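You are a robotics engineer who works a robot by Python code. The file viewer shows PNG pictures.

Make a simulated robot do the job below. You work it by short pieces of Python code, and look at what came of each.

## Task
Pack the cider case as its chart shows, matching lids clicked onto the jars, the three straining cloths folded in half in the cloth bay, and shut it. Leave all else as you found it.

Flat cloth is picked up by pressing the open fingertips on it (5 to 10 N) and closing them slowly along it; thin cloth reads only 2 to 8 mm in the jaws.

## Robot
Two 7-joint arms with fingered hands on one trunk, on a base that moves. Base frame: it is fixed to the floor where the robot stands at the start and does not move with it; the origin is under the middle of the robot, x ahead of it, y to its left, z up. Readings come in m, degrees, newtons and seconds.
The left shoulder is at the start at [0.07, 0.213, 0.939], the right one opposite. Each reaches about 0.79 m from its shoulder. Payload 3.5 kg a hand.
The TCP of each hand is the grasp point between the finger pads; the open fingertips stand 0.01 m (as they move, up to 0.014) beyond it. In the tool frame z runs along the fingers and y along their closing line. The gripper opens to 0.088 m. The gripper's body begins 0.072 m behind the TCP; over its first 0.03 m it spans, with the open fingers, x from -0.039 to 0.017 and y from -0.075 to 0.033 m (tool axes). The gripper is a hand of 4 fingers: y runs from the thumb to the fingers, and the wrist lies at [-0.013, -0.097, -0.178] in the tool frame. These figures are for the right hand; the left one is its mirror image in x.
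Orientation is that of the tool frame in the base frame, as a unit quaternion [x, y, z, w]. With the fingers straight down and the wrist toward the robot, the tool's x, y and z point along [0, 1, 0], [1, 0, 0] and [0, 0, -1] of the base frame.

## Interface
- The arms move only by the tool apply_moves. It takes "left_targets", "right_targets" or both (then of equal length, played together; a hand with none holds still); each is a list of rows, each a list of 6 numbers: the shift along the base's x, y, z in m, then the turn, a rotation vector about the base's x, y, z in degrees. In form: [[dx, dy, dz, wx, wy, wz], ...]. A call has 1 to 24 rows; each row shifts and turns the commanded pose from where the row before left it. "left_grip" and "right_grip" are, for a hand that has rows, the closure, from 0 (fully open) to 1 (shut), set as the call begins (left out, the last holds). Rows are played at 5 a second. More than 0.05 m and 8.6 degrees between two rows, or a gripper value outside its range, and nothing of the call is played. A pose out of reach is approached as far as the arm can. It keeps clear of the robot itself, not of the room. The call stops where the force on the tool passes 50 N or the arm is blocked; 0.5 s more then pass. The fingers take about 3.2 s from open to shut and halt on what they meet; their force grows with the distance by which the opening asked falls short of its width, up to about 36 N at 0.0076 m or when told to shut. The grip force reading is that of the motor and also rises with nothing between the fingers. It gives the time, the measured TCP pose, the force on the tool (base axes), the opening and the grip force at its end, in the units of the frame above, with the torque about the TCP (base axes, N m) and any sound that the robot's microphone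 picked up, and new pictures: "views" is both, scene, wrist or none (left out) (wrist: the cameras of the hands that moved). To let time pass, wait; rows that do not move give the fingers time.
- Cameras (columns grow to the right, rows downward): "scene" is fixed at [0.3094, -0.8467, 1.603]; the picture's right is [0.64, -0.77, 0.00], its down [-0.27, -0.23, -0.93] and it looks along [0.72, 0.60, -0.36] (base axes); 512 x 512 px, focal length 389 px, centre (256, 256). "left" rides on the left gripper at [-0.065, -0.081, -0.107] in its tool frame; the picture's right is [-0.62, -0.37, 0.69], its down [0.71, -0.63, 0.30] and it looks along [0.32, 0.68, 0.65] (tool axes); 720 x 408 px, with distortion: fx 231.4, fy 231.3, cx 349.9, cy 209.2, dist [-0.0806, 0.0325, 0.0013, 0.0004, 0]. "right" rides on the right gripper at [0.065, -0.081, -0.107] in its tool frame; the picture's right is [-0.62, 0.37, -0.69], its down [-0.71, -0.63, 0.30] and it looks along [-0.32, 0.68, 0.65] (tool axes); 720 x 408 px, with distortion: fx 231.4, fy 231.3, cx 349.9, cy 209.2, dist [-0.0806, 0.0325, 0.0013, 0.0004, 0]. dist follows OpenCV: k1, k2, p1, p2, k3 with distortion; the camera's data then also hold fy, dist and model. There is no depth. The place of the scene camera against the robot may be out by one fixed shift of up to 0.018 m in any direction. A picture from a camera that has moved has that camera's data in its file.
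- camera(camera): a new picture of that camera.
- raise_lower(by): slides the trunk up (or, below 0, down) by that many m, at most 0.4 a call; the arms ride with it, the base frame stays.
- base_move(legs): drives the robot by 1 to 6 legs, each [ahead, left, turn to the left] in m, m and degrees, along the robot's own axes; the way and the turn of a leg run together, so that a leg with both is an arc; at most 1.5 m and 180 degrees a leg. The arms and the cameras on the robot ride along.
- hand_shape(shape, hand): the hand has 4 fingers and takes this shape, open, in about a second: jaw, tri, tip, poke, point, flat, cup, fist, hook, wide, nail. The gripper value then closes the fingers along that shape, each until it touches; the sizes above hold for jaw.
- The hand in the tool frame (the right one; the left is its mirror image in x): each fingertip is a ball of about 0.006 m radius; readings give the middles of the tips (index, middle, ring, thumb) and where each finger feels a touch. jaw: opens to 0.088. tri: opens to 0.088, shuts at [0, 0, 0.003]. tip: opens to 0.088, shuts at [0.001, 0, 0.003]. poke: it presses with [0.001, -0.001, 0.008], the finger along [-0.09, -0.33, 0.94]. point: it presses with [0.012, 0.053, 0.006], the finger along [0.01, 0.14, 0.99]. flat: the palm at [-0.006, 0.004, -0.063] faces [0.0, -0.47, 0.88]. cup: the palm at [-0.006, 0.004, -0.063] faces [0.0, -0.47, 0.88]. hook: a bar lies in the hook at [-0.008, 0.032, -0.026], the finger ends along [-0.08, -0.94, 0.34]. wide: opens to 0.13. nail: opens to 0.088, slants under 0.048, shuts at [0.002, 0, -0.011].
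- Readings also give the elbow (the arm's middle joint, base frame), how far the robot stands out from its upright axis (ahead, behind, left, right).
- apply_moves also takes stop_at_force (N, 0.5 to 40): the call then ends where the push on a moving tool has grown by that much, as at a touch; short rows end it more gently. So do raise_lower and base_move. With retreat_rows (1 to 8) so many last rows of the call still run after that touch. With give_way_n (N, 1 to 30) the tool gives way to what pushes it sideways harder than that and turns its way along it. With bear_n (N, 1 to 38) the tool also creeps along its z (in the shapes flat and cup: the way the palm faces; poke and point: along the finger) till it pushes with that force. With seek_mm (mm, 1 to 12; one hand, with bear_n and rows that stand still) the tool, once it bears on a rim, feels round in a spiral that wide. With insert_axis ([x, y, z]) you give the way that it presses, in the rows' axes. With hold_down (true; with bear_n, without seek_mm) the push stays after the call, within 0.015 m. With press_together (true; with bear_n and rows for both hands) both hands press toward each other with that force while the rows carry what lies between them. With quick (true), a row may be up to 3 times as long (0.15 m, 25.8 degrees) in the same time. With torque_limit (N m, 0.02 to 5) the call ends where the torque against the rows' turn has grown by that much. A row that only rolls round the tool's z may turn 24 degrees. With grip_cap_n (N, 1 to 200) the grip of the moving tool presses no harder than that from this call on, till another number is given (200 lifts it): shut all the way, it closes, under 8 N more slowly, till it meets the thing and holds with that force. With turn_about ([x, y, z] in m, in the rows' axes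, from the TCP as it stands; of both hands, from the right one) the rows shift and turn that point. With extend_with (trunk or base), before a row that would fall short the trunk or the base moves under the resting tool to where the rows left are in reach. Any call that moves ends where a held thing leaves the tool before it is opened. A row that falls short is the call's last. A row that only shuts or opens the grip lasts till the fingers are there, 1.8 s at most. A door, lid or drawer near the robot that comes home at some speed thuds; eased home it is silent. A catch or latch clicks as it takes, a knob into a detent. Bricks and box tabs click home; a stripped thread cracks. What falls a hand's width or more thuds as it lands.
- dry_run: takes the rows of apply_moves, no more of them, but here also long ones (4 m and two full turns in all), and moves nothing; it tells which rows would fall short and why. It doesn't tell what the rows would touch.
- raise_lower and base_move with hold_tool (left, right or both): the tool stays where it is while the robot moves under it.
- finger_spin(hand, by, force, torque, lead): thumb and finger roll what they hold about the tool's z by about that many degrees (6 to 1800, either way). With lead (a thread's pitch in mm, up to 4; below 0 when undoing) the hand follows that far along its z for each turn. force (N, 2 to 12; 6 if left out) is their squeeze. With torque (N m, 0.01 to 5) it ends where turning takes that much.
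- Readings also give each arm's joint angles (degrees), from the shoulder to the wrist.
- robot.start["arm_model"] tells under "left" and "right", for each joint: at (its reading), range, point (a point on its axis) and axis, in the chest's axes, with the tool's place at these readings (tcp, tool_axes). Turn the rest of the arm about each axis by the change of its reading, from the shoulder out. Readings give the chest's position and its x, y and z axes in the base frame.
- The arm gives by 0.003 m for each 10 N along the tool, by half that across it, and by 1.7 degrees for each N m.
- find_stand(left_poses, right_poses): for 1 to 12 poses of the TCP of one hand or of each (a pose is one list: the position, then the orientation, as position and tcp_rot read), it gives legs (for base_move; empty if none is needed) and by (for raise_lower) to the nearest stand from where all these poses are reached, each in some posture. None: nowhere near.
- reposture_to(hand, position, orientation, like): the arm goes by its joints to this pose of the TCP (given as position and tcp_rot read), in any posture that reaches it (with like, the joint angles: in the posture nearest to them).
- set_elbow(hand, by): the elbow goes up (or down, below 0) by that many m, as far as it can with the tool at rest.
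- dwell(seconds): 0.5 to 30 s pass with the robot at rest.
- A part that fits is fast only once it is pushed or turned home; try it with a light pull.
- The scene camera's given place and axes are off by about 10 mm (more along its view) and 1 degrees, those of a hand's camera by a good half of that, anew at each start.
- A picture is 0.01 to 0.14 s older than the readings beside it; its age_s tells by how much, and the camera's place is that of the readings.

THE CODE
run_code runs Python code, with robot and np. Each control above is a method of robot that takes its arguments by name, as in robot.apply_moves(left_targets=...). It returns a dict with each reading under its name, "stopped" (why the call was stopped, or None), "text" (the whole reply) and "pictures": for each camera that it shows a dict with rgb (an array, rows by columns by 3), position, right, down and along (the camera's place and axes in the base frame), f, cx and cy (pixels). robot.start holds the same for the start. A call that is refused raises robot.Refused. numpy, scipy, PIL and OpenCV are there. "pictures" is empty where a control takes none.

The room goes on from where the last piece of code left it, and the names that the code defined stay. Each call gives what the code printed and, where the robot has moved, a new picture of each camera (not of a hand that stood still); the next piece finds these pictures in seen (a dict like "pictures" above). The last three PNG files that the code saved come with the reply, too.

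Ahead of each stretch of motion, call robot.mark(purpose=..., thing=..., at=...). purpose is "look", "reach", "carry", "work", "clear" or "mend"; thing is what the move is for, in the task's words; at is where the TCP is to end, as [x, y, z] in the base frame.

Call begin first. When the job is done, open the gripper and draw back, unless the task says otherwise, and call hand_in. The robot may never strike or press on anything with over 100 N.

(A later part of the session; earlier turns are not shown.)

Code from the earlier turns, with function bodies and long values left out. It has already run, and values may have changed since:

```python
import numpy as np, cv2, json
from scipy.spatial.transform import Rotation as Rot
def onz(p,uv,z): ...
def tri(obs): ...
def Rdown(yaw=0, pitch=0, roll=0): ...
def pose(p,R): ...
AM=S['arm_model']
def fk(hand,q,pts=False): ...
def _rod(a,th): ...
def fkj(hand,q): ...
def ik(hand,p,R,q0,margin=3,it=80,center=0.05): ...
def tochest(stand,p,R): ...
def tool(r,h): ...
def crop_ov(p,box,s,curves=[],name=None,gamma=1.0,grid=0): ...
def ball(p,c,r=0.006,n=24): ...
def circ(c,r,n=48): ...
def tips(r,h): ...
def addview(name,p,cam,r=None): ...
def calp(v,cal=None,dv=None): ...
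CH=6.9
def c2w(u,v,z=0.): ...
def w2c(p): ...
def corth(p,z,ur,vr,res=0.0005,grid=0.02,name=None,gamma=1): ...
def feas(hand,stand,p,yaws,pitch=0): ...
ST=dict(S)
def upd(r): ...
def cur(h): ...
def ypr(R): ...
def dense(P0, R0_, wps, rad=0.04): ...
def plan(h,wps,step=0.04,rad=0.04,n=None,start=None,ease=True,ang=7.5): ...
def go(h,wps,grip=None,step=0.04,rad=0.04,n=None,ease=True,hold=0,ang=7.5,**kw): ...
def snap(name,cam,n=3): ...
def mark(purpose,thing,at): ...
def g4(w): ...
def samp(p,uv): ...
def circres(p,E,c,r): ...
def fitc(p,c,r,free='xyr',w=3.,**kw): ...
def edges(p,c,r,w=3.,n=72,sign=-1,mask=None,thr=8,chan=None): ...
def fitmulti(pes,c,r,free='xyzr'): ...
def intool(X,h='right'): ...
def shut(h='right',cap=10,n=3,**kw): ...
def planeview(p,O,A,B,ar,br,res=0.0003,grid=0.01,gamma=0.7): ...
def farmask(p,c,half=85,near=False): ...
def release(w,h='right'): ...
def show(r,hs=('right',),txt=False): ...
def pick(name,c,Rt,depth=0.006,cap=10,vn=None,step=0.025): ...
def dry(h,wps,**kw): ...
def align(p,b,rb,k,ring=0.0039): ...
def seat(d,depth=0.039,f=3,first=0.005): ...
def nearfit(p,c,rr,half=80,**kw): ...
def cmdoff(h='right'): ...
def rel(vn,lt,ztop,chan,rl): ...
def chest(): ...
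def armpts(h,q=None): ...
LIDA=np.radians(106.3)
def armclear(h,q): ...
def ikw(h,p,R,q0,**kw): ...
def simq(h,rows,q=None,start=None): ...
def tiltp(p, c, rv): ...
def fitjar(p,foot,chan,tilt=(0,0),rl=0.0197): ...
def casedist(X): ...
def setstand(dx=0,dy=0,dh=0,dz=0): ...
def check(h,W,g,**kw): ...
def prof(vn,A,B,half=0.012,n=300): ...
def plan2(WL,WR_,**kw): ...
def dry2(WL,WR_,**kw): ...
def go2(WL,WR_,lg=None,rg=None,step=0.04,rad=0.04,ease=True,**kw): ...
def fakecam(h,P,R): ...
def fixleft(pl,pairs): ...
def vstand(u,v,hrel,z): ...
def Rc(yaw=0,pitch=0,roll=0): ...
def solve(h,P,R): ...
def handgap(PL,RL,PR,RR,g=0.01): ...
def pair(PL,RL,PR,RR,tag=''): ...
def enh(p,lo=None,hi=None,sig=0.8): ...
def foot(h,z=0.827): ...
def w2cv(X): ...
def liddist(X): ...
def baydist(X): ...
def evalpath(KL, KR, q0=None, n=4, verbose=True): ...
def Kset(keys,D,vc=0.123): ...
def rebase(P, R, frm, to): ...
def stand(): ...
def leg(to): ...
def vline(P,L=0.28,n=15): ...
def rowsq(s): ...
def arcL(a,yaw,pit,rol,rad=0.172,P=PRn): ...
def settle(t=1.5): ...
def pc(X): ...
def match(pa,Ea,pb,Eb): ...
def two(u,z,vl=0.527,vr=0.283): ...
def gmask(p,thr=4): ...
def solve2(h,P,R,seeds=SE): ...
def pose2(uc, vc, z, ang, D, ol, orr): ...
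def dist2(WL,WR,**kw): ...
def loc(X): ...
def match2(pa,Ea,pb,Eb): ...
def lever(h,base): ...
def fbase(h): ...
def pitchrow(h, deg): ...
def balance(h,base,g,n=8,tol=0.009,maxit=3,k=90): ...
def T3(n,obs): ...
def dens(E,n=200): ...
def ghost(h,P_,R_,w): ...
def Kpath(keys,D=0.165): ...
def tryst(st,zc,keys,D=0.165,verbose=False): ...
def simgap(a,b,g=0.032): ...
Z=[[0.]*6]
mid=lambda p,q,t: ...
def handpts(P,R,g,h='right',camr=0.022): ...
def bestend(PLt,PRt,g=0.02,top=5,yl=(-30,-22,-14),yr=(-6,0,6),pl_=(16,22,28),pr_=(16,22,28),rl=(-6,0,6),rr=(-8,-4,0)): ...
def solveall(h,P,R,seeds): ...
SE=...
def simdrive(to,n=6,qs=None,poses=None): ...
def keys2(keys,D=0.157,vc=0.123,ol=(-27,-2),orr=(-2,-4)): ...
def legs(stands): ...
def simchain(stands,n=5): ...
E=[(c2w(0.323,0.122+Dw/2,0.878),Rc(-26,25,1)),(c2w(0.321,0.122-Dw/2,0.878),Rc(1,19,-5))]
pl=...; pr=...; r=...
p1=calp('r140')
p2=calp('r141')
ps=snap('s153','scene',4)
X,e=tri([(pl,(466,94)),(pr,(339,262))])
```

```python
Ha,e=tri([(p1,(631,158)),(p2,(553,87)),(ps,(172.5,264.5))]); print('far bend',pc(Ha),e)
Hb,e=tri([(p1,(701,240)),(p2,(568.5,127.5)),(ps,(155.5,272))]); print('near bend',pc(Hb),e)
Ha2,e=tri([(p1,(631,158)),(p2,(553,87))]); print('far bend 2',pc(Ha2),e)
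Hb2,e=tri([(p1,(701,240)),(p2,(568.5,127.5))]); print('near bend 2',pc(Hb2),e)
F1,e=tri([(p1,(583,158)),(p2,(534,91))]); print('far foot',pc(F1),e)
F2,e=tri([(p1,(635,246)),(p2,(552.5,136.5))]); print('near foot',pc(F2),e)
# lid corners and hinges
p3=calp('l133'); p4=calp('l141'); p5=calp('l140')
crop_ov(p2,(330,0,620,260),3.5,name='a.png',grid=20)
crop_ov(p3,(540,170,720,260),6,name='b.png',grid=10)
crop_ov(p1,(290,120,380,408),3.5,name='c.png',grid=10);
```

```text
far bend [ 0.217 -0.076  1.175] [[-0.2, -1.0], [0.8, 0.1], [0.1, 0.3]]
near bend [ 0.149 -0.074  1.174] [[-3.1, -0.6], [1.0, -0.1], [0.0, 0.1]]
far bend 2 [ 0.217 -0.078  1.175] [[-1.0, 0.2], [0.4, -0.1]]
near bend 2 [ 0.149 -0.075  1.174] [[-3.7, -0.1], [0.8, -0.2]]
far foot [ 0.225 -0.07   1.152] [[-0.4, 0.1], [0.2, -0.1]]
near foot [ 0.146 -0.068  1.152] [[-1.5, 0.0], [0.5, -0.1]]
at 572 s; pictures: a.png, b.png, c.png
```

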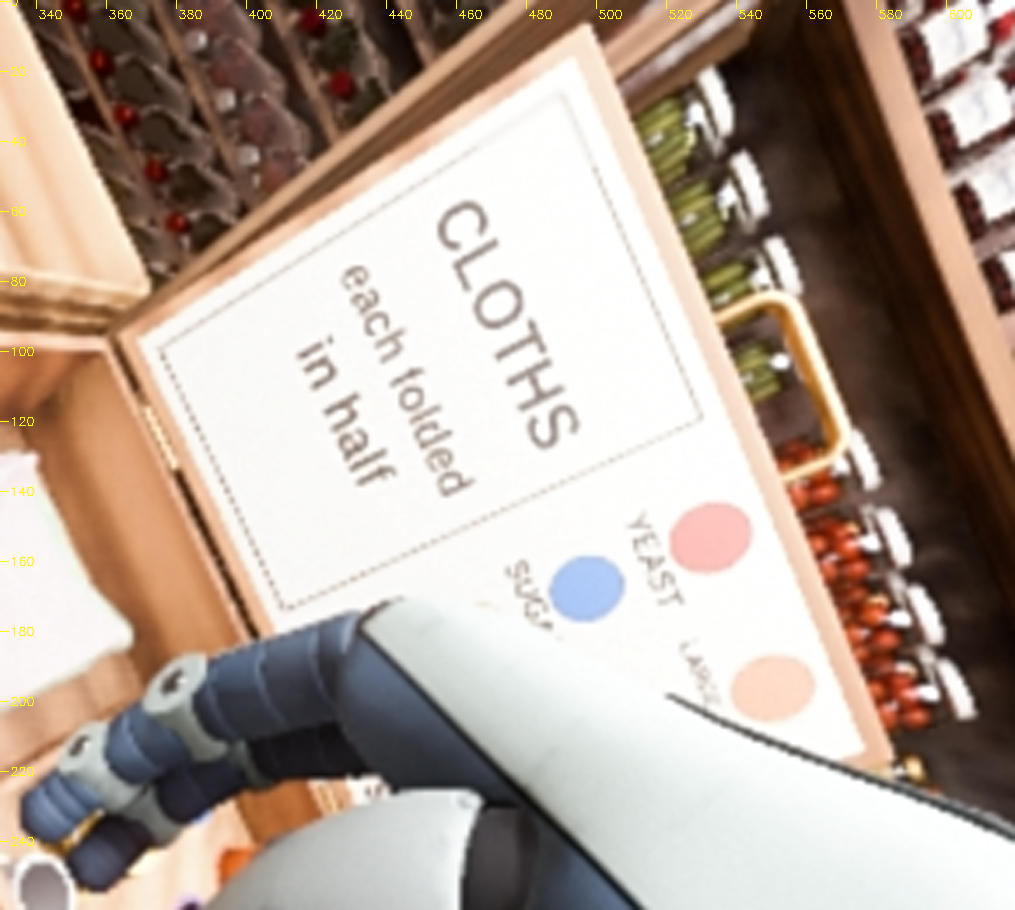

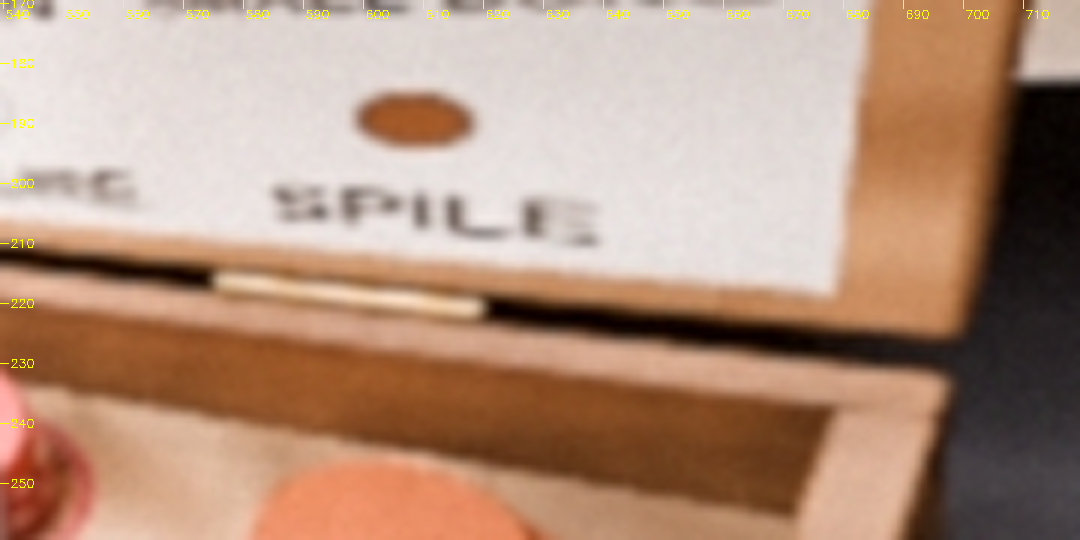

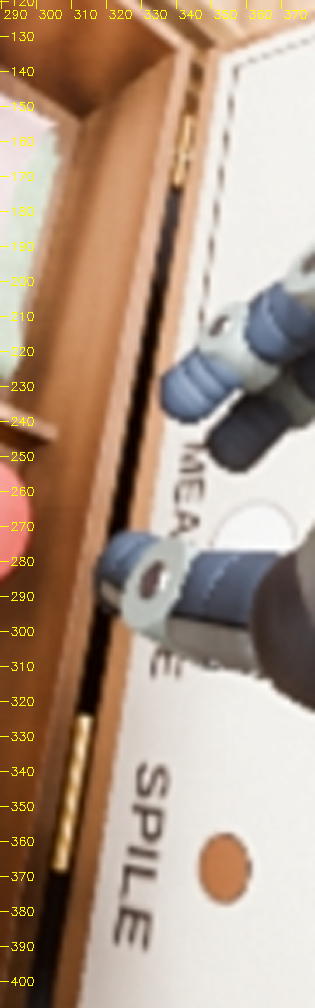

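```python
for obs in [[(p1,(313,324)),(p3,(575,216))],[(p1,(306.5,368)),(p3,(620,221))],[(p1,(342.5,152)),(p2,(371,115))],[(p1,(339.5,172)),(p2,(380.5,133))]]:
    X,e=tri(obs); print(np.round(w2c(X),4),e)
HV,HZ=-0.002,0.908
BAR=np.array([-0.078,1.178]); RB=np.hypot(*(BAR-[HV,HZ])); A0=np.degrees(np.arctan2(BAR[1]-HZ,BAR[0]-HV)); print(RB,A0)
def barpt(a,u=0.185): return c2w(u,HV+RB*np.cos(np.radians(a)),HZ+RB*np.sin(np.radians(a)))
def Rbar(yaw,pitch,roll): return Rc(yaw,pitch,roll)
rgL=np.array(AM['left']['range']); rgR=np.array(AM['right']['range'])
def arcq(h,oris,angs,q0=None,u=0.185):
    rg=np.array(AM[h]['range']); q=np.array(solveall(h,barpt(angs[0],u),Rc(*oris[0]),SE)[2],float) if q0 is None else q0; out=[]
    for o,a in zip(oris,angs):
        q,ep,er,js=ikw(h,barpt(a,u),Rc(*o),q,it=30); out.append((round(a),o,round(ep,3),round(er,1),int(np.minimum(q-rg[:,0],rg[:,1]-q).min()),np.round(q).astype(int).tolist()))
    return out
angs=[A0,90,70,50,30,15,1]
print('left, yaw -90')
for x in arcq('left',[(-90,p,r_) for p,r_ in [(40,25),(40,25),(40,22),(40,20),(40,20),(40,20),(40,20)]],angs): print(x)
print('left, yaw -70')
for x in arcq('left',[(-70,p,r_) for p,r_ in [(30,20),(30,20),(30,15),(30,15),(30,10),(30,10),(30,10)]],angs): print(x)
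print('right, yaw 90')
for x in arcq('right',[(90,p,r_) for p,r_ in [(0,-35),(0,-35),(0,-35),(0,-35),(0,-35),(0,-35),(0,-35)]],angs): print(x)
```

```text
[0.084 0.018 0.939] [[1.0, -0.5], [0.5, 0.7]]
[0.049 0.015 0.934] [[-0.0, 0.0], [-0.0, -0.0]]
[0.327 0.001 0.911] [[0.3, -0.2], [-0.1, 0.2]]
[0.287 0.    0.912] [[0.4, -0.3], [-0.2, 0.3]]
0.28049242414011816 105.72092778582278
left, yaw -90
(106, (-90, 40, 25), np.float64(0.0), np.float64(0.0), 24, [114, 2, 57, 67, -9, 0, -74])
(90, (-90, 40, 25), np.float64(0.0), np.float64(0.0), 38, [119, 16, 55, 82, -11, 0, -77])
(70, (-90, 40, 22), np.float64(0.0), np.float64(0.0), 48, [122, 31, 49, 93, -16, -6, -82])
(50, (-90, 40, 20), np.float64(0.0), np.float64(0.0), 45, [120, 44, 43, 98, -21, -14, -90])
(30, (-90, 40, 20), np.float64(0.0), np.float64(0.0), 46, [113, 51, 37, 97, -28, -20, -99])
(15, (-90, 40, 20), np.float64(0.0), np.float64(0.0), 48, [101, 51, 36, 91, -36, -24, -103])
(1, (-90, 40, 20), np.float64(0.0), np.float64(0.0), 40, [88, 48, 39, 81, -43, -26, -104])
left, yaw -70
(106, (-70, 30, 20), np.float64(0.0), np.float64(0.0), 18, [119, -4, 66, 65, 21, 7, -65])
(90, (-70, 30, 20), np.float64(0.0), np.float64(0.0), 33, [123, 11, 66, 83, 20, 10, -66])
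(70, (-70, 30, 15), np.float64(0.0), np.float64(0.0), 46, [124, 30, 63, 98, 15, 6, -71])
(50, (-70, 30, 15), np.float64(0.0), np.float64(0.0), 36, [122, 45, 57, 108, 9, 5, -82])
(30, (-70, 30, 10), np.float64(0.0), np.float64(0.0), 37, [114, 55, 51, 107, 1, -3, -92])
(15, (-70, 30, 10), np.float64(0.0), np.float64(0.0), 40, [105, 57, 48, 104, -8, -5, -100])
(1, (-70, 30, 10), np.float64(0.0), np.float64(0.0), 47, [94, 54, 47, 97, -17, -7, -104])
right, yaw 90
(106, (90, 0, -35), np.float64(0.0), np.float64(0.0), 37, [133, 21, 8, 60, -46, -50, -85])
(90, (90, 0, -35), np.float64(0.0), np.float64(0.0), 31, [139, 13, 7, 69, -44, -41, -82])
(70, (90, 0, -35), np.float64(0.0), np.float64(0.0), 24, [141, 2, 10, 77, -39, -30, -78])
(50, (90, 0, -35), np.float64(0.0), np.float64(0.0), 14, [139, -8, 14, 80, -34, -19, -76])
(30, (90, 0, -35), np.float64(0.0), np.float64(0.0), 5, [131, -17, 17, 78, -29, -9, -76])
(15, (90, 0, -35), np.float64(0.0), np.float64(0.0), 0, [122, -22, 16, 74, -26, -3, -77])
(1, (90, 0, -35), np.float64(0.0), np.float64(0.0), 0, [110, -22, 17, 69, -21, 0, -83])
at 572 s; pictures: none, as the robot has not moved
```

```python
HV,HZ=0.0,0.910; RB=np.hypot(*(BAR-[HV,HZ])); A0=np.degrees(np.arctan2(BAR[1]-HZ,BAR[0]-HV)); print(RB,A0)
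for x in arcq('left',[(-90,p,r_) for p,r_ in [(20,15),(25,15),(31,14),(37,13),(43,12),(47,12),(50,12)]],[A0,90,70,50,30,15,1]): print(x)
WL=[(c2w(0.312,0.197,0.918),Rc(-27,23,1)),(c2w(0.262,0.195,0.995),Rc(-38,12,2)),(c2w(0.225,0.18,1.055),Rc(-52,8,4))]
WR=[(c2w(0.307,0.049,0.918),Rc(1,17,-5)),(c2w(0.20,0.058,0.99),Rc(-6,8,-2)),(c2w(0.085,0.065,1.03),Rc(-10,0,0))]
o=evalpath([cur('left')]+WL,[cur('right')]+WR,n=4); print(o)
mark('clear','white straining cloth',WR[-1][0])
if o[-1]>0.015 and dry2(WL,WR,step=0.035,rad=0.03):
    r=go2(WL,WR,step=0.035,rad=0.03); show(r,('left','right'))
    pl=snap('l154','left',3); pr=snap('r154','right',3)
    corth(pl,0.85,(0.15,0.39),(-0.02,0.27),res=0.0004,name='a.png',gamma=1.8); corth(pr,0.85,(0.15,0.39),(-0.02,0.27),res=0.0004,name='b.png',gamma=1.8)
    crop_ov(pr,(40,20,480,400),2.4,name='c.png',gamma=1.2);
```

```text
0.27912004585840827 106.22736104351551
(106, (-90, 20, 15), np.float64(0.0), np.float64(0.0), 11, [116, -12, 52, 39, 4, -36, -66])
(90, (-90, 25, 15), np.float64(0.0), np.float64(0.0), 31, [123, 8, 54, 67, -1, -25, -69])
(70, (-90, 31, 14), np.float64(0.0), np.float64(0.0), 45, [124, 27, 50, 85, -8, -22, -76])
(50, (-90, 37, 13), np.float64(0.0), np.float64(0.0), 50, [119, 42, 46, 92, -17, -24, -85])
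(30, (-90, 43, 12), np.float64(0.0), np.float64(0.0), 54, [107, 51, 43, 90, -29, -31, -92])
(15, (-90, 47, 12), np.float64(0.0), np.float64(0.0), 43, [91, 51, 47, 80, -41, -36, -93])
(1, (-90, 50, 12), np.float64(0.0), np.float64(0.0), 32, [72, 46, 55, 64, -52, -42, -91])
0 [96, 11, 29, 65, -2, 24, -38] [88, -9, 27, 35, 15, 7, -28] [0.0, 34.352, 0.267, 0.172, 0.002, 0.0, 13.872, 0.064, 0.019, 0.006, 0.031]
1 [104, 13, 30, 73, 2, 22, -37] [99, -6, 30, 50, 18, 8, -26] [0.0, 36.177, 0.278, 0.175, 0.029, 0.0, 16.618, 0.079, 0.033, 0.03, 0.027]
2 [121, 15, 30, 85, 8, 4, -39] [122, 2, 39, 87, 35, 10, -11] [0.0, 38.484, 0.305, 0.186, 0.085, 0.0, 25.429, 0.115, 0.057, 0.087, 0.027]
3 [131, 16, 30, 88, 7, -9, -46] [136, 10, 46, 112, 46, 6, 4] [0.0, 38.585, 0.314, 0.182, 0.146, 0.0, 31.615, 0.134, 0.069, 0.125, 0.071]
[ 0.    34.352  0.267  0.172  0.002  0.    13.872  0.064  0.019  0.006  0.023]
t 574.8 stopped: None | {}
  left [0.969 0.298 1.055] ypr [-45.    8.2   3.8] F [0.4, -0.2, -0.2] M [0.03, 0.02, -0.02] gap 0.0209 gf 0.1 q [131.0, 15.7, 30.0, 88.6, 6.8, -9.1, -45.9] {}
  right [0.843 0.167 1.03 ] ypr [-3.2  0.2  0.1] F [-0.2, 0.3, -0.3] M [-0.03, -0.05, -0.02] gap 0.0227 gf 0.1 q [136.5, 10.6, 46.4, 113.2, 46.4, 6.8, 4.7] {}
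at 575 s; pictures: scene, right, left, a.png, b.png, c.png
```

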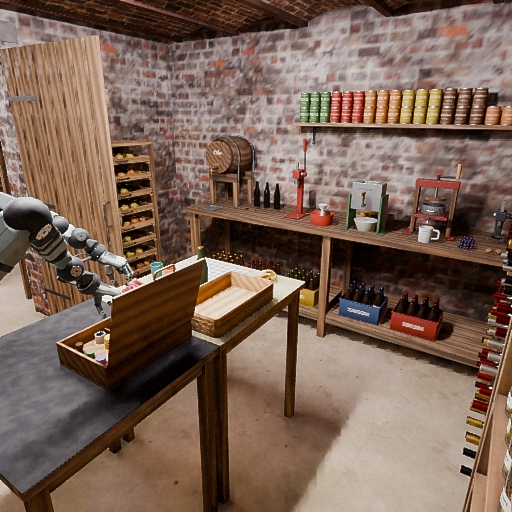

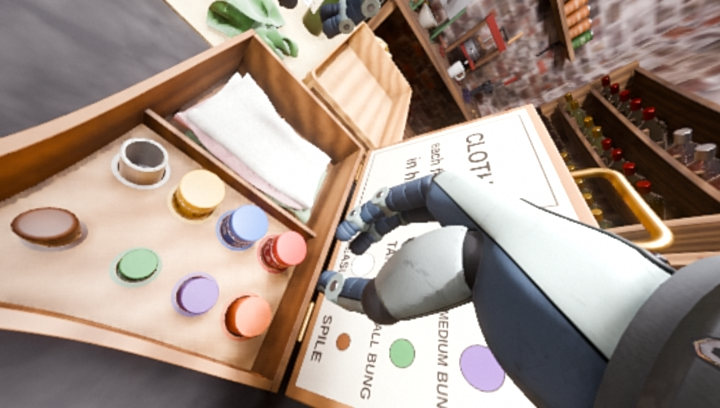

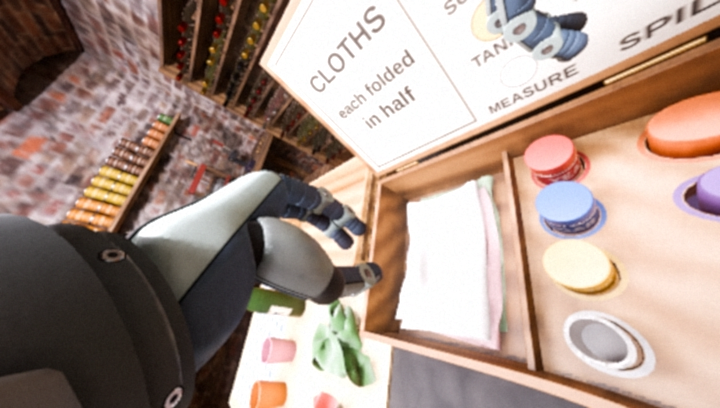

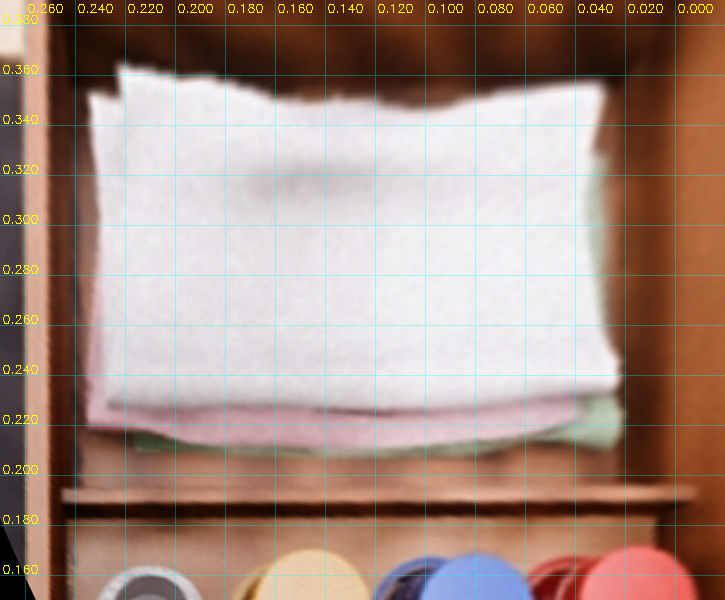

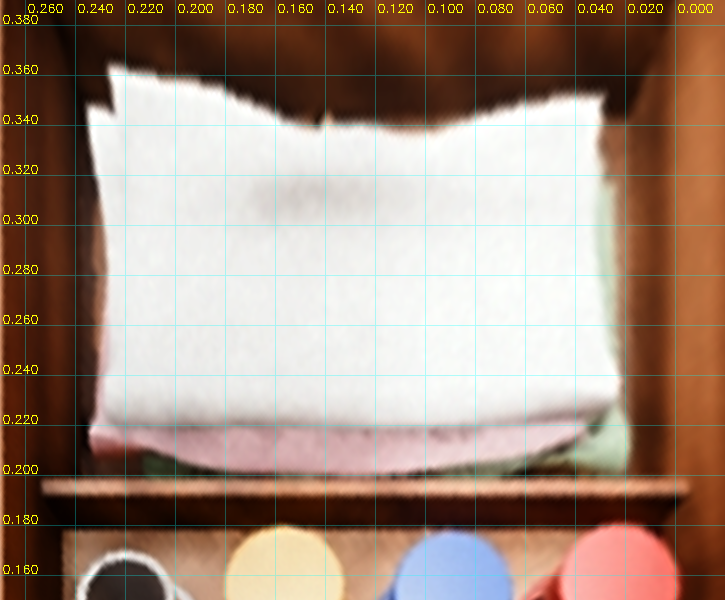

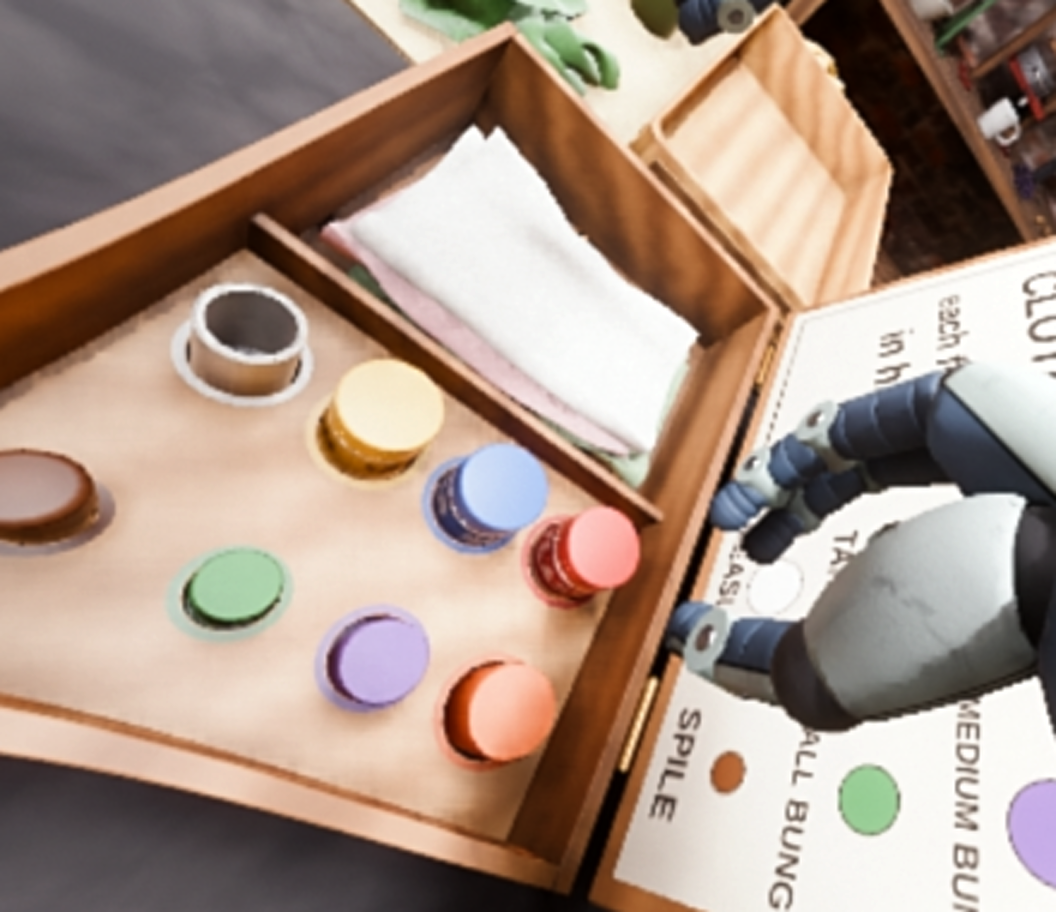

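```python
RH=Rc(-90,20,18); GH=barpt(A0,0.183)+RH[:,2]*0.003
WL=[(c2w(0.19,0.09,1.19),Rc(-75,16,12)),(GH-RH[:,2]*0.065,RH),(GH-RH[:,2]*0.035,RH)]
WR=[(c2w(0.0,0.06,1.03),Rc(0,0,0)),(c2w(-0.06,0.055,1.02),Rc(5,0,0)),(c2w(-0.10,0.05,1.01),Rc(8,0,0))]
o=evalpath([cur('left')]+WL,[cur('right')]+WR,n=4); print(o)
mark('reach','cider case lid',GH)
if o[-1]>0.03 and o[3]>0.02 and dry2(WL,WR,step=0.035,rad=0.04):
    r=go2(WL,WR,lg=g4(0.032),step=0.035,rad=0.04); show(r,('left','right'))
    pl=snap('l155','left',2); ps=snap('s155','scene',3)
    barc=[(np.array([barpt(A0,u) for u in np.linspace(0.15,0.22,15)]),(0,0,255))]+ghost('left',GH,RH,0.044)
    crop_ov(pl,(280,120,520,360),4,curves=barc,name='a.png',grid=20); crop_ov(ps,(130,230,200,300),12,curves=barc,name='c.png',grid=10);
```

```text
0 [131, 16, 30, 88, 7, -9, -46] [136, 10, 46, 113, 46, 7, 4] [0.0, 38.641, 0.314, 0.182, 0.146, 0.0, 31.376, 0.134, 0.069, 0.125, 0.072]
1 [139, 11, 37, 81, -1, -22, -54] [143, 20, 47, 134, 44, 14, 2] [0.0, 30.987, 0.293, 0.138, 0.283, 0.0, 10.345, 0.134, 0.07, 0.115, 0.143]
2 [129, -8, 45, 53, -4, -32, -55] [137, 30, 57, 144, 55, 16, 0] [0.0, 15.274, 0.218, 0.071, 0.319, 0.015, 0.5, 0.152, 0.068, 0.116, 0.162]
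3 [125, -10, 44, 49, -5, -31, -56] [106, 40, 93, 144, 84, 13, -7] [0.0, 13.331, 0.19, 0.043, 0.294, 0.049, 0.5, 0.148, 0.082, 0.128, 0.194]
[ 0.    13.331  0.19   0.043  0.146  0.049  0.5    0.128  0.067  0.112  0.072]
11 right hand would fall short: row 8, 9, 10, 11 (row 8: joint 4 at its end (1 is at the shoulder); short by 0.011 m and 1.0 degrees; the last pose is in reach with the trunk moved by -0.2 m; with extend_with the robot looks for a place from which the rows are in reach)
left fingertips at the last pose, as now bent (base frame): [[0.943, 0.028, 1.207], [0.956, 0.031, 1.212], [0.949, 0.07, 1.252], [0.945, 0.062, 1.199]]
right fingertips at the last pose, as now bent (base frame): [[0.676, 0.142, 1.006], [0.68, 0.128, 1.006], [0.662, 0.11, 1.056], [0.645, 0.127, 1.007]]
at 575 s; pictures: scene
```

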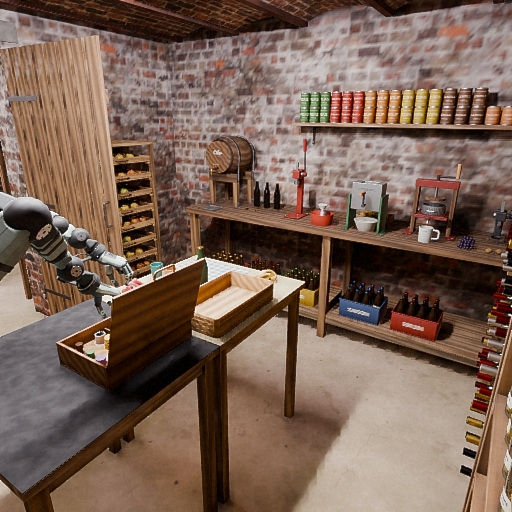

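```python
WR=[(c2w(0.0,0.065,1.01),Rc(5,0,0)),(c2w(-0.065,0.05,0.965),Rc(18,-4,0)),(c2w(-0.095,0.025,0.92),Rc(25,-6,0))]
o=evalpath([cur('left')]+WL,[cur('right')]+WR,n=4); print(o)
if o[-1]>0.03 and o[3]>0.02 and o[8]>0.03 and o[9]>0.03 and dry2(WL,WR,step=0.035,rad=0.04):
    r=go2(WL,WR,lg=g4(0.032),step=0.035,rad=0.04); show(r,('left','right'))
    pl=snap('l155','left',2); ps=snap('s155','scene',3)
    barc=[(np.array([barpt(A0,u) for u in np.linspace(0.15,0.22,15)]),(0,0,255))]+ghost('left',GH,RH,0.044)
    crop_ov(pl,(280,120,520,360),4,curves=barc,name='a.png',grid=20); crop_ov(ps,(130,230,200,300),12,curves=barc,name='c.png',grid=10);
```

```text
0 [131, 16, 30, 88, 7, -9, -46] [136, 10, 46, 113, 46, 7, 4] [0.0, 38.641, 0.314, 0.182, 0.146, 0.0, 31.376, 0.134, 0.069, 0.125, 0.072]
1 [139, 11, 37, 81, -1, -22, -54] [140, 20, 45, 134, 40, 18, -5] [0.0, 30.987, 0.293, 0.138, 0.283, 0.0, 10.463, 0.128, 0.072, 0.096, 0.151]
2 [129, -8, 45, 53, -4, -32, -55] [135, 31, 39, 143, 34, 24, -25] [0.0, 15.274, 0.218, 0.071, 0.319, 0.0, 0.681, 0.136, 0.057, 0.069, 0.18]
3 [125, -10, 44, 49, -5, -31, -56] [124, 45, 38, 144, 33, 28, -48] [0.0, 13.331, 0.19, 0.043, 0.294, 0.003, 0.5, 0.137, 0.046, 0.057, 0.216]
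[ 0.    13.331  0.19   0.043  0.146  0.003  0.5    0.125  0.046  0.057  0.072]
t 577.5 stopped: None | {}
  left [0.947 0.045 1.207] ypr [-83.4  20.   18.2] F [0.1, 0.6, 0.1] M [-0.01, -0.01, -0.02] gap 0.0312 gf 0.2 q [126.0, -9.8, 43.2, 49.9, -6.0, -30.3, -54.8] {}
  right [0.669 0.105 0.92 ] ypr [31.9 -6.   0.2] F [-0.4, 0.2, -0.1] M [-0.01, -0.06, -0.01] gap 0.0227 gf 0.1 q [123.1, 45.7, 39.5, 144.6, 34.7, 28.6, -47.1] {}
at 578 s; pictures: scene, right, left, a.png, c.png
```

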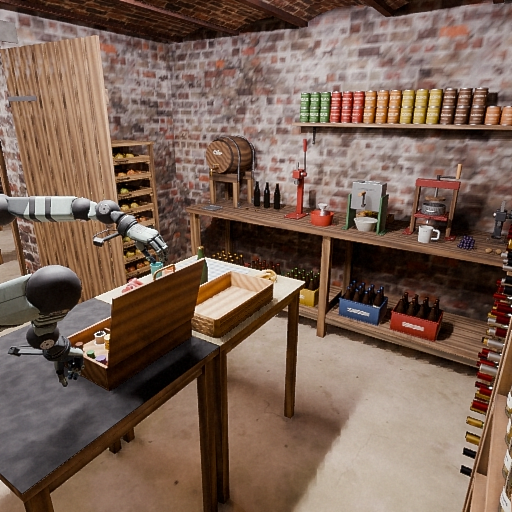

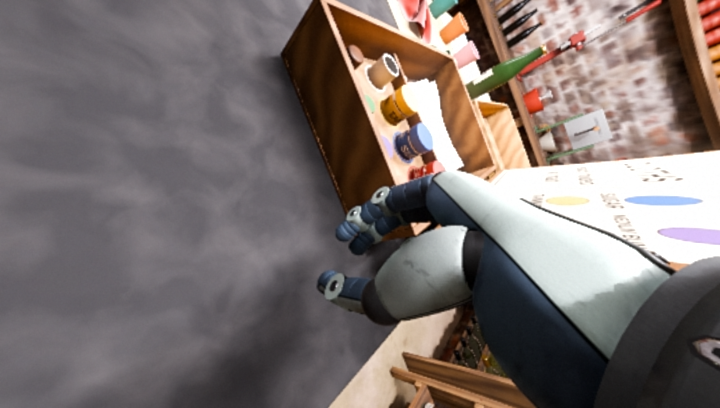

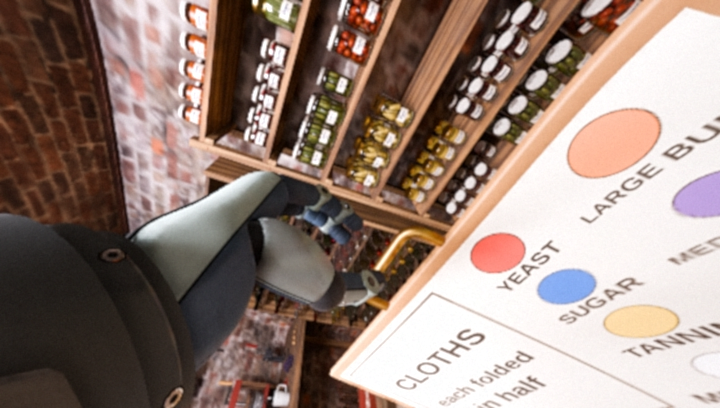

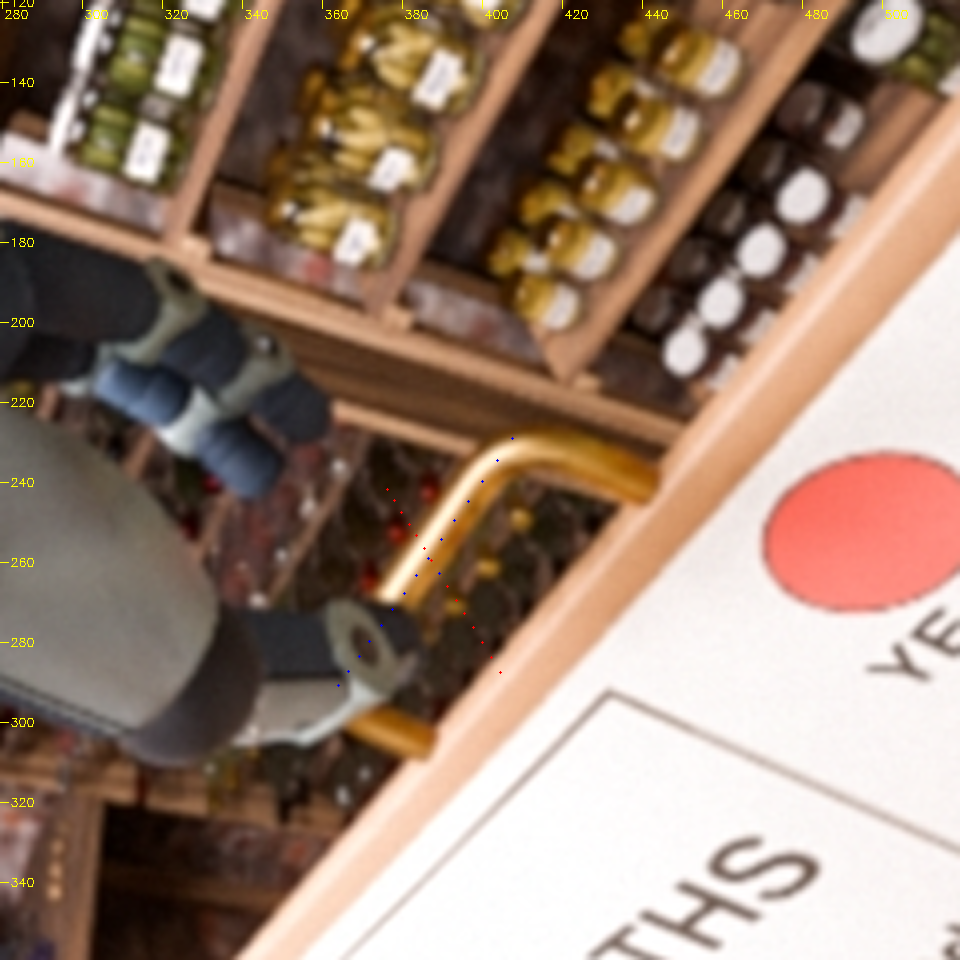

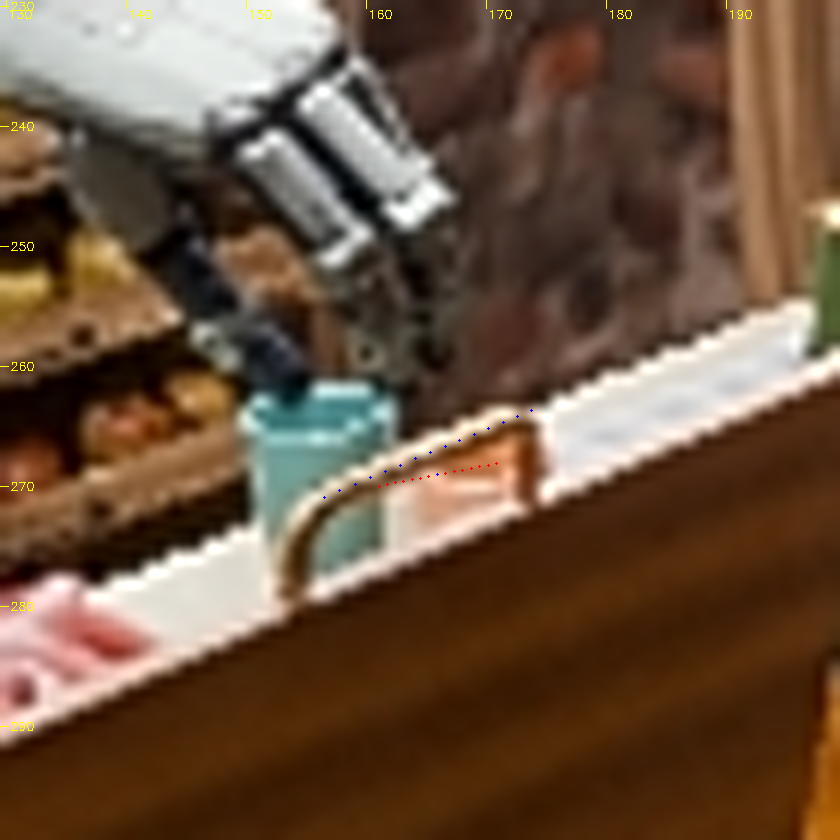

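```python
GH=barpt(A0,0.184)+RH[:,2]*0.004
r=go('left',[(GH,RH)],step=0.012,ease=False,stop_at_force=4); show(r,('left',))
bL=fbase('left')
if not r['stopped']:
    r=shut('left',cap=15,n=6); show(r,('left',)); print(np.round(ST['left_fingertips'],4))
pl=snap('l156','left',2); ps=snap('s156','scene',3)
crop_ov(pl,(280,160,480,340),4.5,name='a.png',grid=20,gamma=0.7); crop_ov(ps,(130,230,200,300),12,name='c.png',grid=10,gamma=0.8);
```

```text
t 580.0 stopped: None | {}
  left [0.96  0.038 1.175] ypr [-83.3  19.9  18.2] F [0.2, 0.9, -0.1] M [-0.07, 0.0, -0.04] gap 0.0312 gf 0.0 q [120.6, -12.0, 41.7, 45.1, -6.9, -29.9, -56.1] {}
t 583.4 stopped: None | {}
  left [0.961 0.037 1.173] ypr [-83.3  19.9  17.9] F [0.3, 1.4, -2.2] M [-0.08, 0.02, 0.0] gap 0.0008 gf 15.4 q [120.6, -12.0, 41.7, 45.3, -6.9, -29.7, -56.1] {'left_mean force': [0.04, 0.52, -0.12], 'left_touch': [[-0.0089, 0.0024, -0.0061], [0.0093, 0.0035, -0.0014], None, [-0.0002, -0.0048, -0.0043]]}
[[-0.009  0.001  0.003]
 [ 0.007  0.006  0.003]
 [ 0.021 -0.004 -0.054]
 [-0.001 -0.005  0.002]]
at 583 s; pictures: scene, left, a.png, c.png
```

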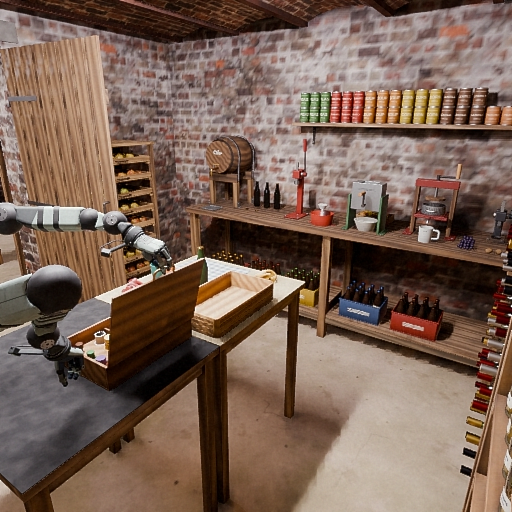

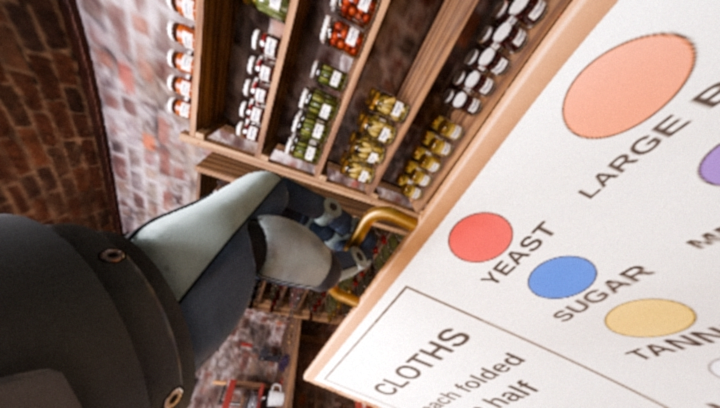

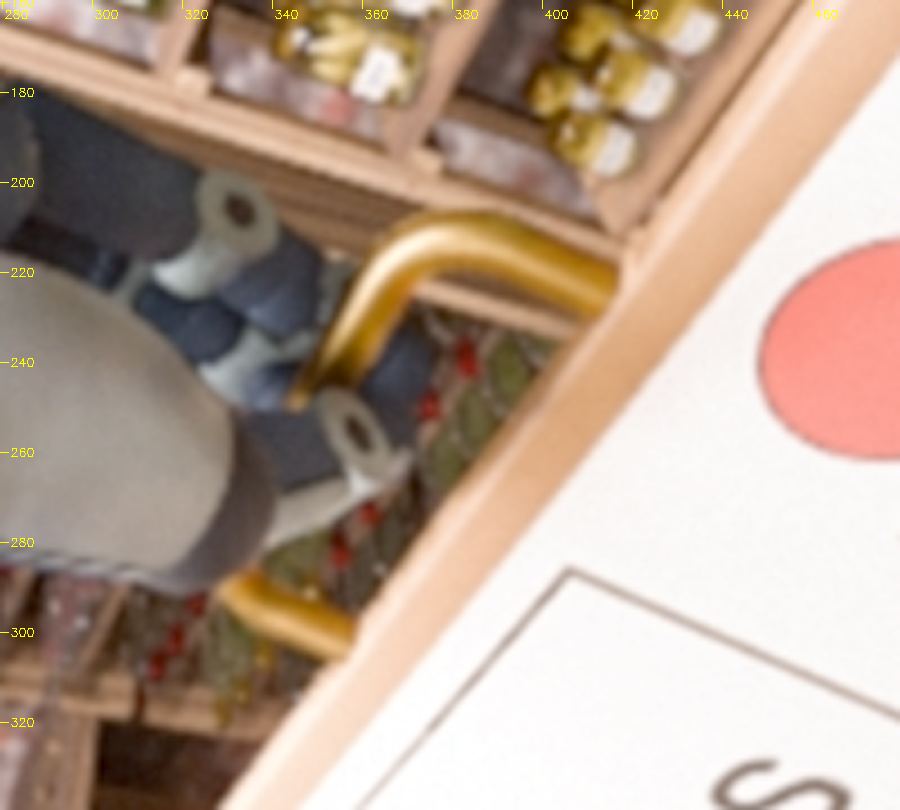

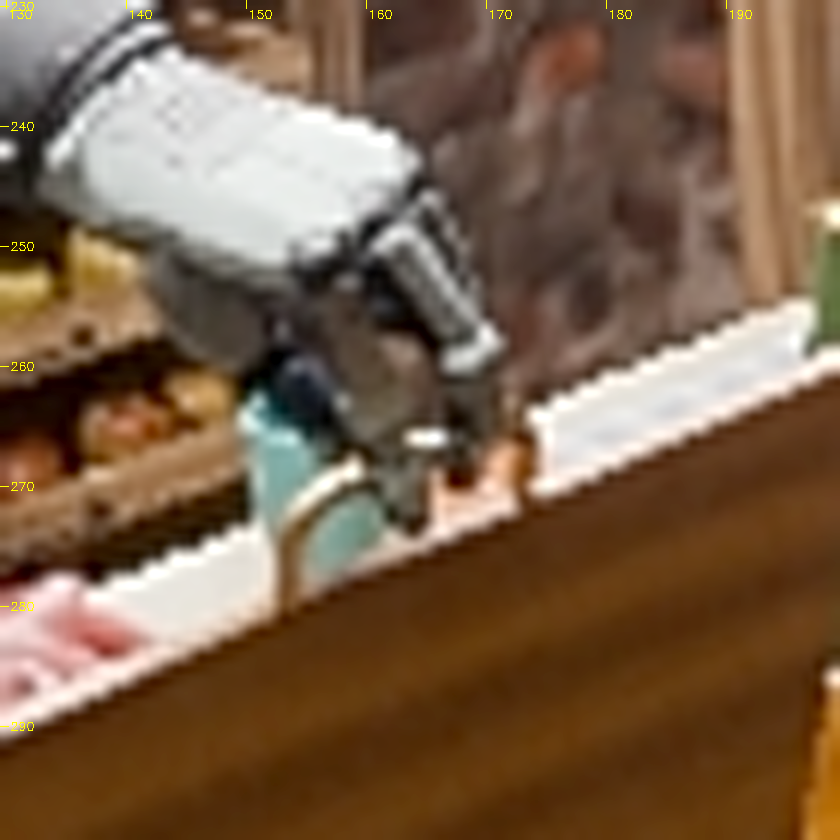

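```python
P,R=cur('left'); OFF=np.array([0,0,-0.006]); b0=w2c(P+R@OFF); RB=np.hypot(b0[1]-HV,b0[2]-HZ); A1=np.degrees(np.arctan2(b0[2]-HZ,b0[1]-HV)); U0=b0[0]; print(b0,RB,A1)
def arcpose(a,dr=0.0):
    p=np.interp(a,[0,106],[50,20]); rl=np.interp(a,[0,106],[18,18]); R_=Rc(-90,p,rl)
    B_=c2w(U0,HV+(RB+dr)*np.cos(np.radians(a)),HZ+(RB+dr)*np.sin(np.radians(a))); return (B_-R_@OFF,R_)
def lidforce(a):
    F=Rot.from_euler('z',-CH,degrees=True).apply(np.array(ST['left_ft_force'])-bL[0]); c,s=np.cos(np.radians(a)),np.sin(np.radians(a))
    return dict(u=round(F[0],1),radial=round(F[1]*c+F[2]*s,1),opening=round(-F[1]*s+F[2]*c,1))
print(dry('left',[arcpose(a) for a in np.linspace(A1,0,14)[1:]],step=0.04,rad=0.01))
for a in (60,30,0): X,r_=handpts(*arcpose(a),0.008,'left'); print(a,(X[:,2]-r_).min(),(baydist(X)-r_).min())
mark('work','cider case lid',arcpose(0.3)[0])
r=go('left',[arcpose(a) for a in np.linspace(A1,92,4)[1:]],step=0.014,rad=0.005); show(r,('left',)); print(lidforce(92))
f=lidforce(92)
if not r['stopped'] and abs(f['radial'])<7 and abs(f['opening'])<10:
    r=go('left',[arcpose(a) for a in np.linspace(92,55,8)[1:]],step=0.022,rad=0.005); show(r,('left',)); print(lidforce(55))
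print(np.round(ST['left_fingertips'],4))
```

```text
[ 0.184 -0.077  1.178] 0.27888489988960324 105.93350780252018
True
60 1.13189518376765 0.23838368014921632
30 1.0294052573547239 0.12440525735472374
0 0.8736125126629268 0.013133171080957731
t 585.6 stopped: None | {}
  left [0.952 0.104 1.185] ypr [-82.8  23.6  18. ] F [-1.2, -0.6, -10.3] M [-0.03, 0.0, -0.04] gap 0.0007 gf 15.1 q [127.9, 3.0, 43.0, 67.9, -9.4, -20.6, -61.0] {'left_touch': [[-0.0035, 0.0012, -0.004], [0.0088, 0.0021, -0.0013], None, [-0.0004, -0.0044, -0.0032]]}
{'u': np.float64(-1.6), 'radial': np.float64(-10.1), 'opening': np.float64(1.7)}
[[-0.005  0.002  0.003]
 [ 0.008  0.004  0.002]
 [ 0.022 -0.004 -0.055]
 [-0.    -0.005  0.001]]
at 586 s; pictures: scene, left
```

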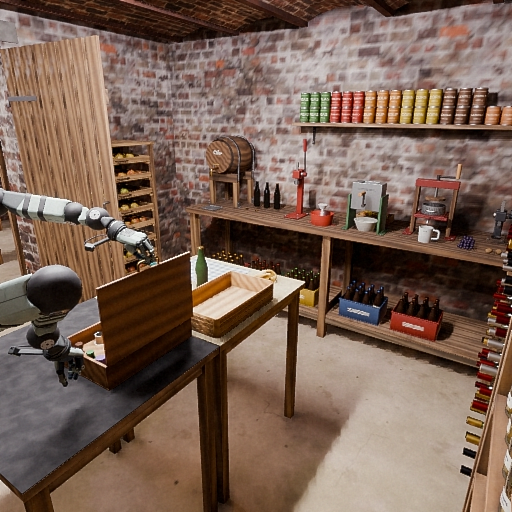

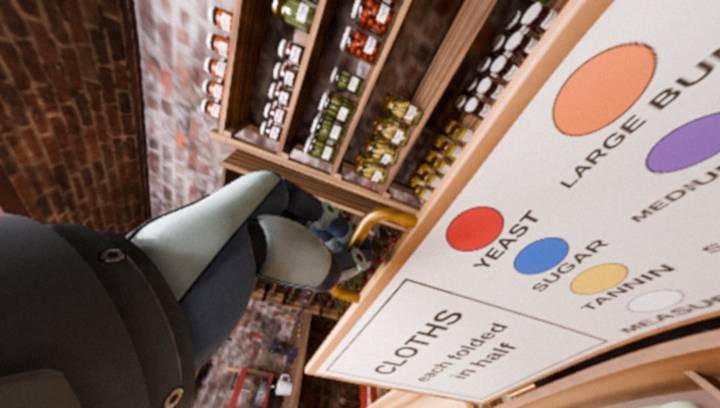

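```python
r=go('left',[arcpose(a,-0.002) for a in np.linspace(92,60,8)[1:]],step=0.02,rad=0.005); show(r,('left',)); f=lidforce(60); print(f)
P,R=cur('left'); b=w2c(P+R@OFF); print(b,np.hypot(b[1]-HV,b[2]-HZ)-RB,np.degrees(np.arctan2(b[2]-HZ,b[1]-HV)))
print(np.round(ST['left_fingertips'],4))
```

```text
t 587.8 stopped: None | {}
  left [0.935 0.249 1.146] ypr [-83.3  33.4  18.2] F [-0.5, -5.1, -9.0] M [-0.03, 0.03, -0.04] gap 0.0007 gf 14.9 q [129.9, 29.0, 32.7, 93.0, -24.8, -13.9, -76.0] {'left_touch': [[-0.0051, 0.0015, -0.0034], [0.0098, 0.0028, -0.0015], None, [0.0, -0.0017, -0.0031]]}
{'u': np.float64(-1.4), 'radial': np.float64(-10.6), 'opening': np.float64(0.6)}
[0.184 0.138 1.151] -0.0011363684324280365 60.25756324058774
[[-0.006  0.002  0.003]
 [ 0.008  0.004  0.002]
 [ 0.022 -0.004 -0.055]
 [ 0.    -0.004  0.001]]
at 588 s; pictures: scene, left
```

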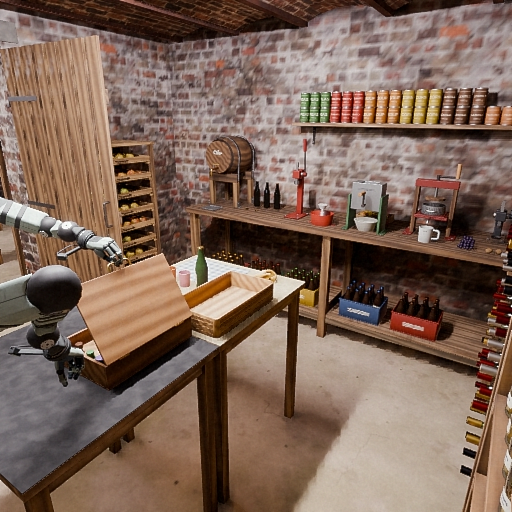

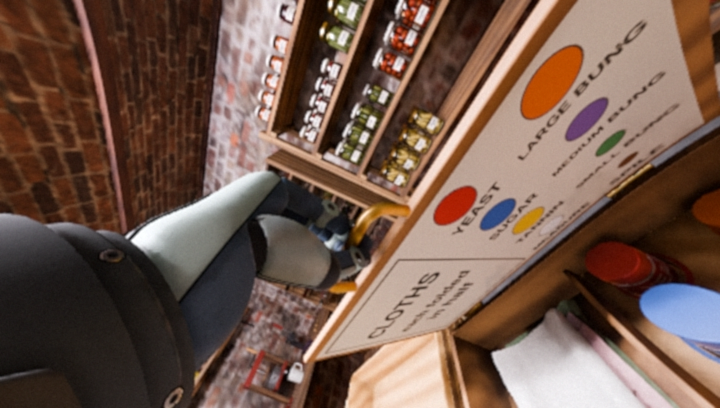

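```python
r=go('left',[arcpose(a,-0.0005-0.006*(np.cos(np.radians(a))+0.276)) for a in np.linspace(60,25,9)[1:]],step=0.02,rad=0.005); show(r,('left',)); f=lidforce(25); print(f)
P,R=cur('left'); b=w2c(P+R@OFF); print(b,np.hypot(b[1]-HV,b[2]-HZ)-RB,np.degrees(np.arctan2(b[2]-HZ,b[1]-HV)))
print(np.round(ST['left_fingertips'],4))
```

```text
t 590.3 stopped: None | {}
  left [0.923 0.356 1.023] ypr [-82.7  43.1  17.9] F [-1.5, -5.9, -3.8] M [0.01, 0.05, -0.09] gap 0.0 gf 15.0 q [109.6, 45.0, 27.5, 91.2, -44.5, -20.2, -92.5] {'left_touch': [[-0.0063, 0.0049, -0.0096], None, None, [0.0022, -0.0005, -0.0043]]}
{'u': np.float64(-2.5), 'radial': np.float64(-7.5), 'opening': np.float64(-0.6)}
[0.184 0.246 1.028] -0.006069657081510249 25.5276315749896
[[-0.005  0.004  0.004]
 [ 0.007  0.004  0.002]
 [ 0.022 -0.004 -0.055]
 [ 0.001 -0.003  0.001]]
at 590 s; pictures: scene, left
```

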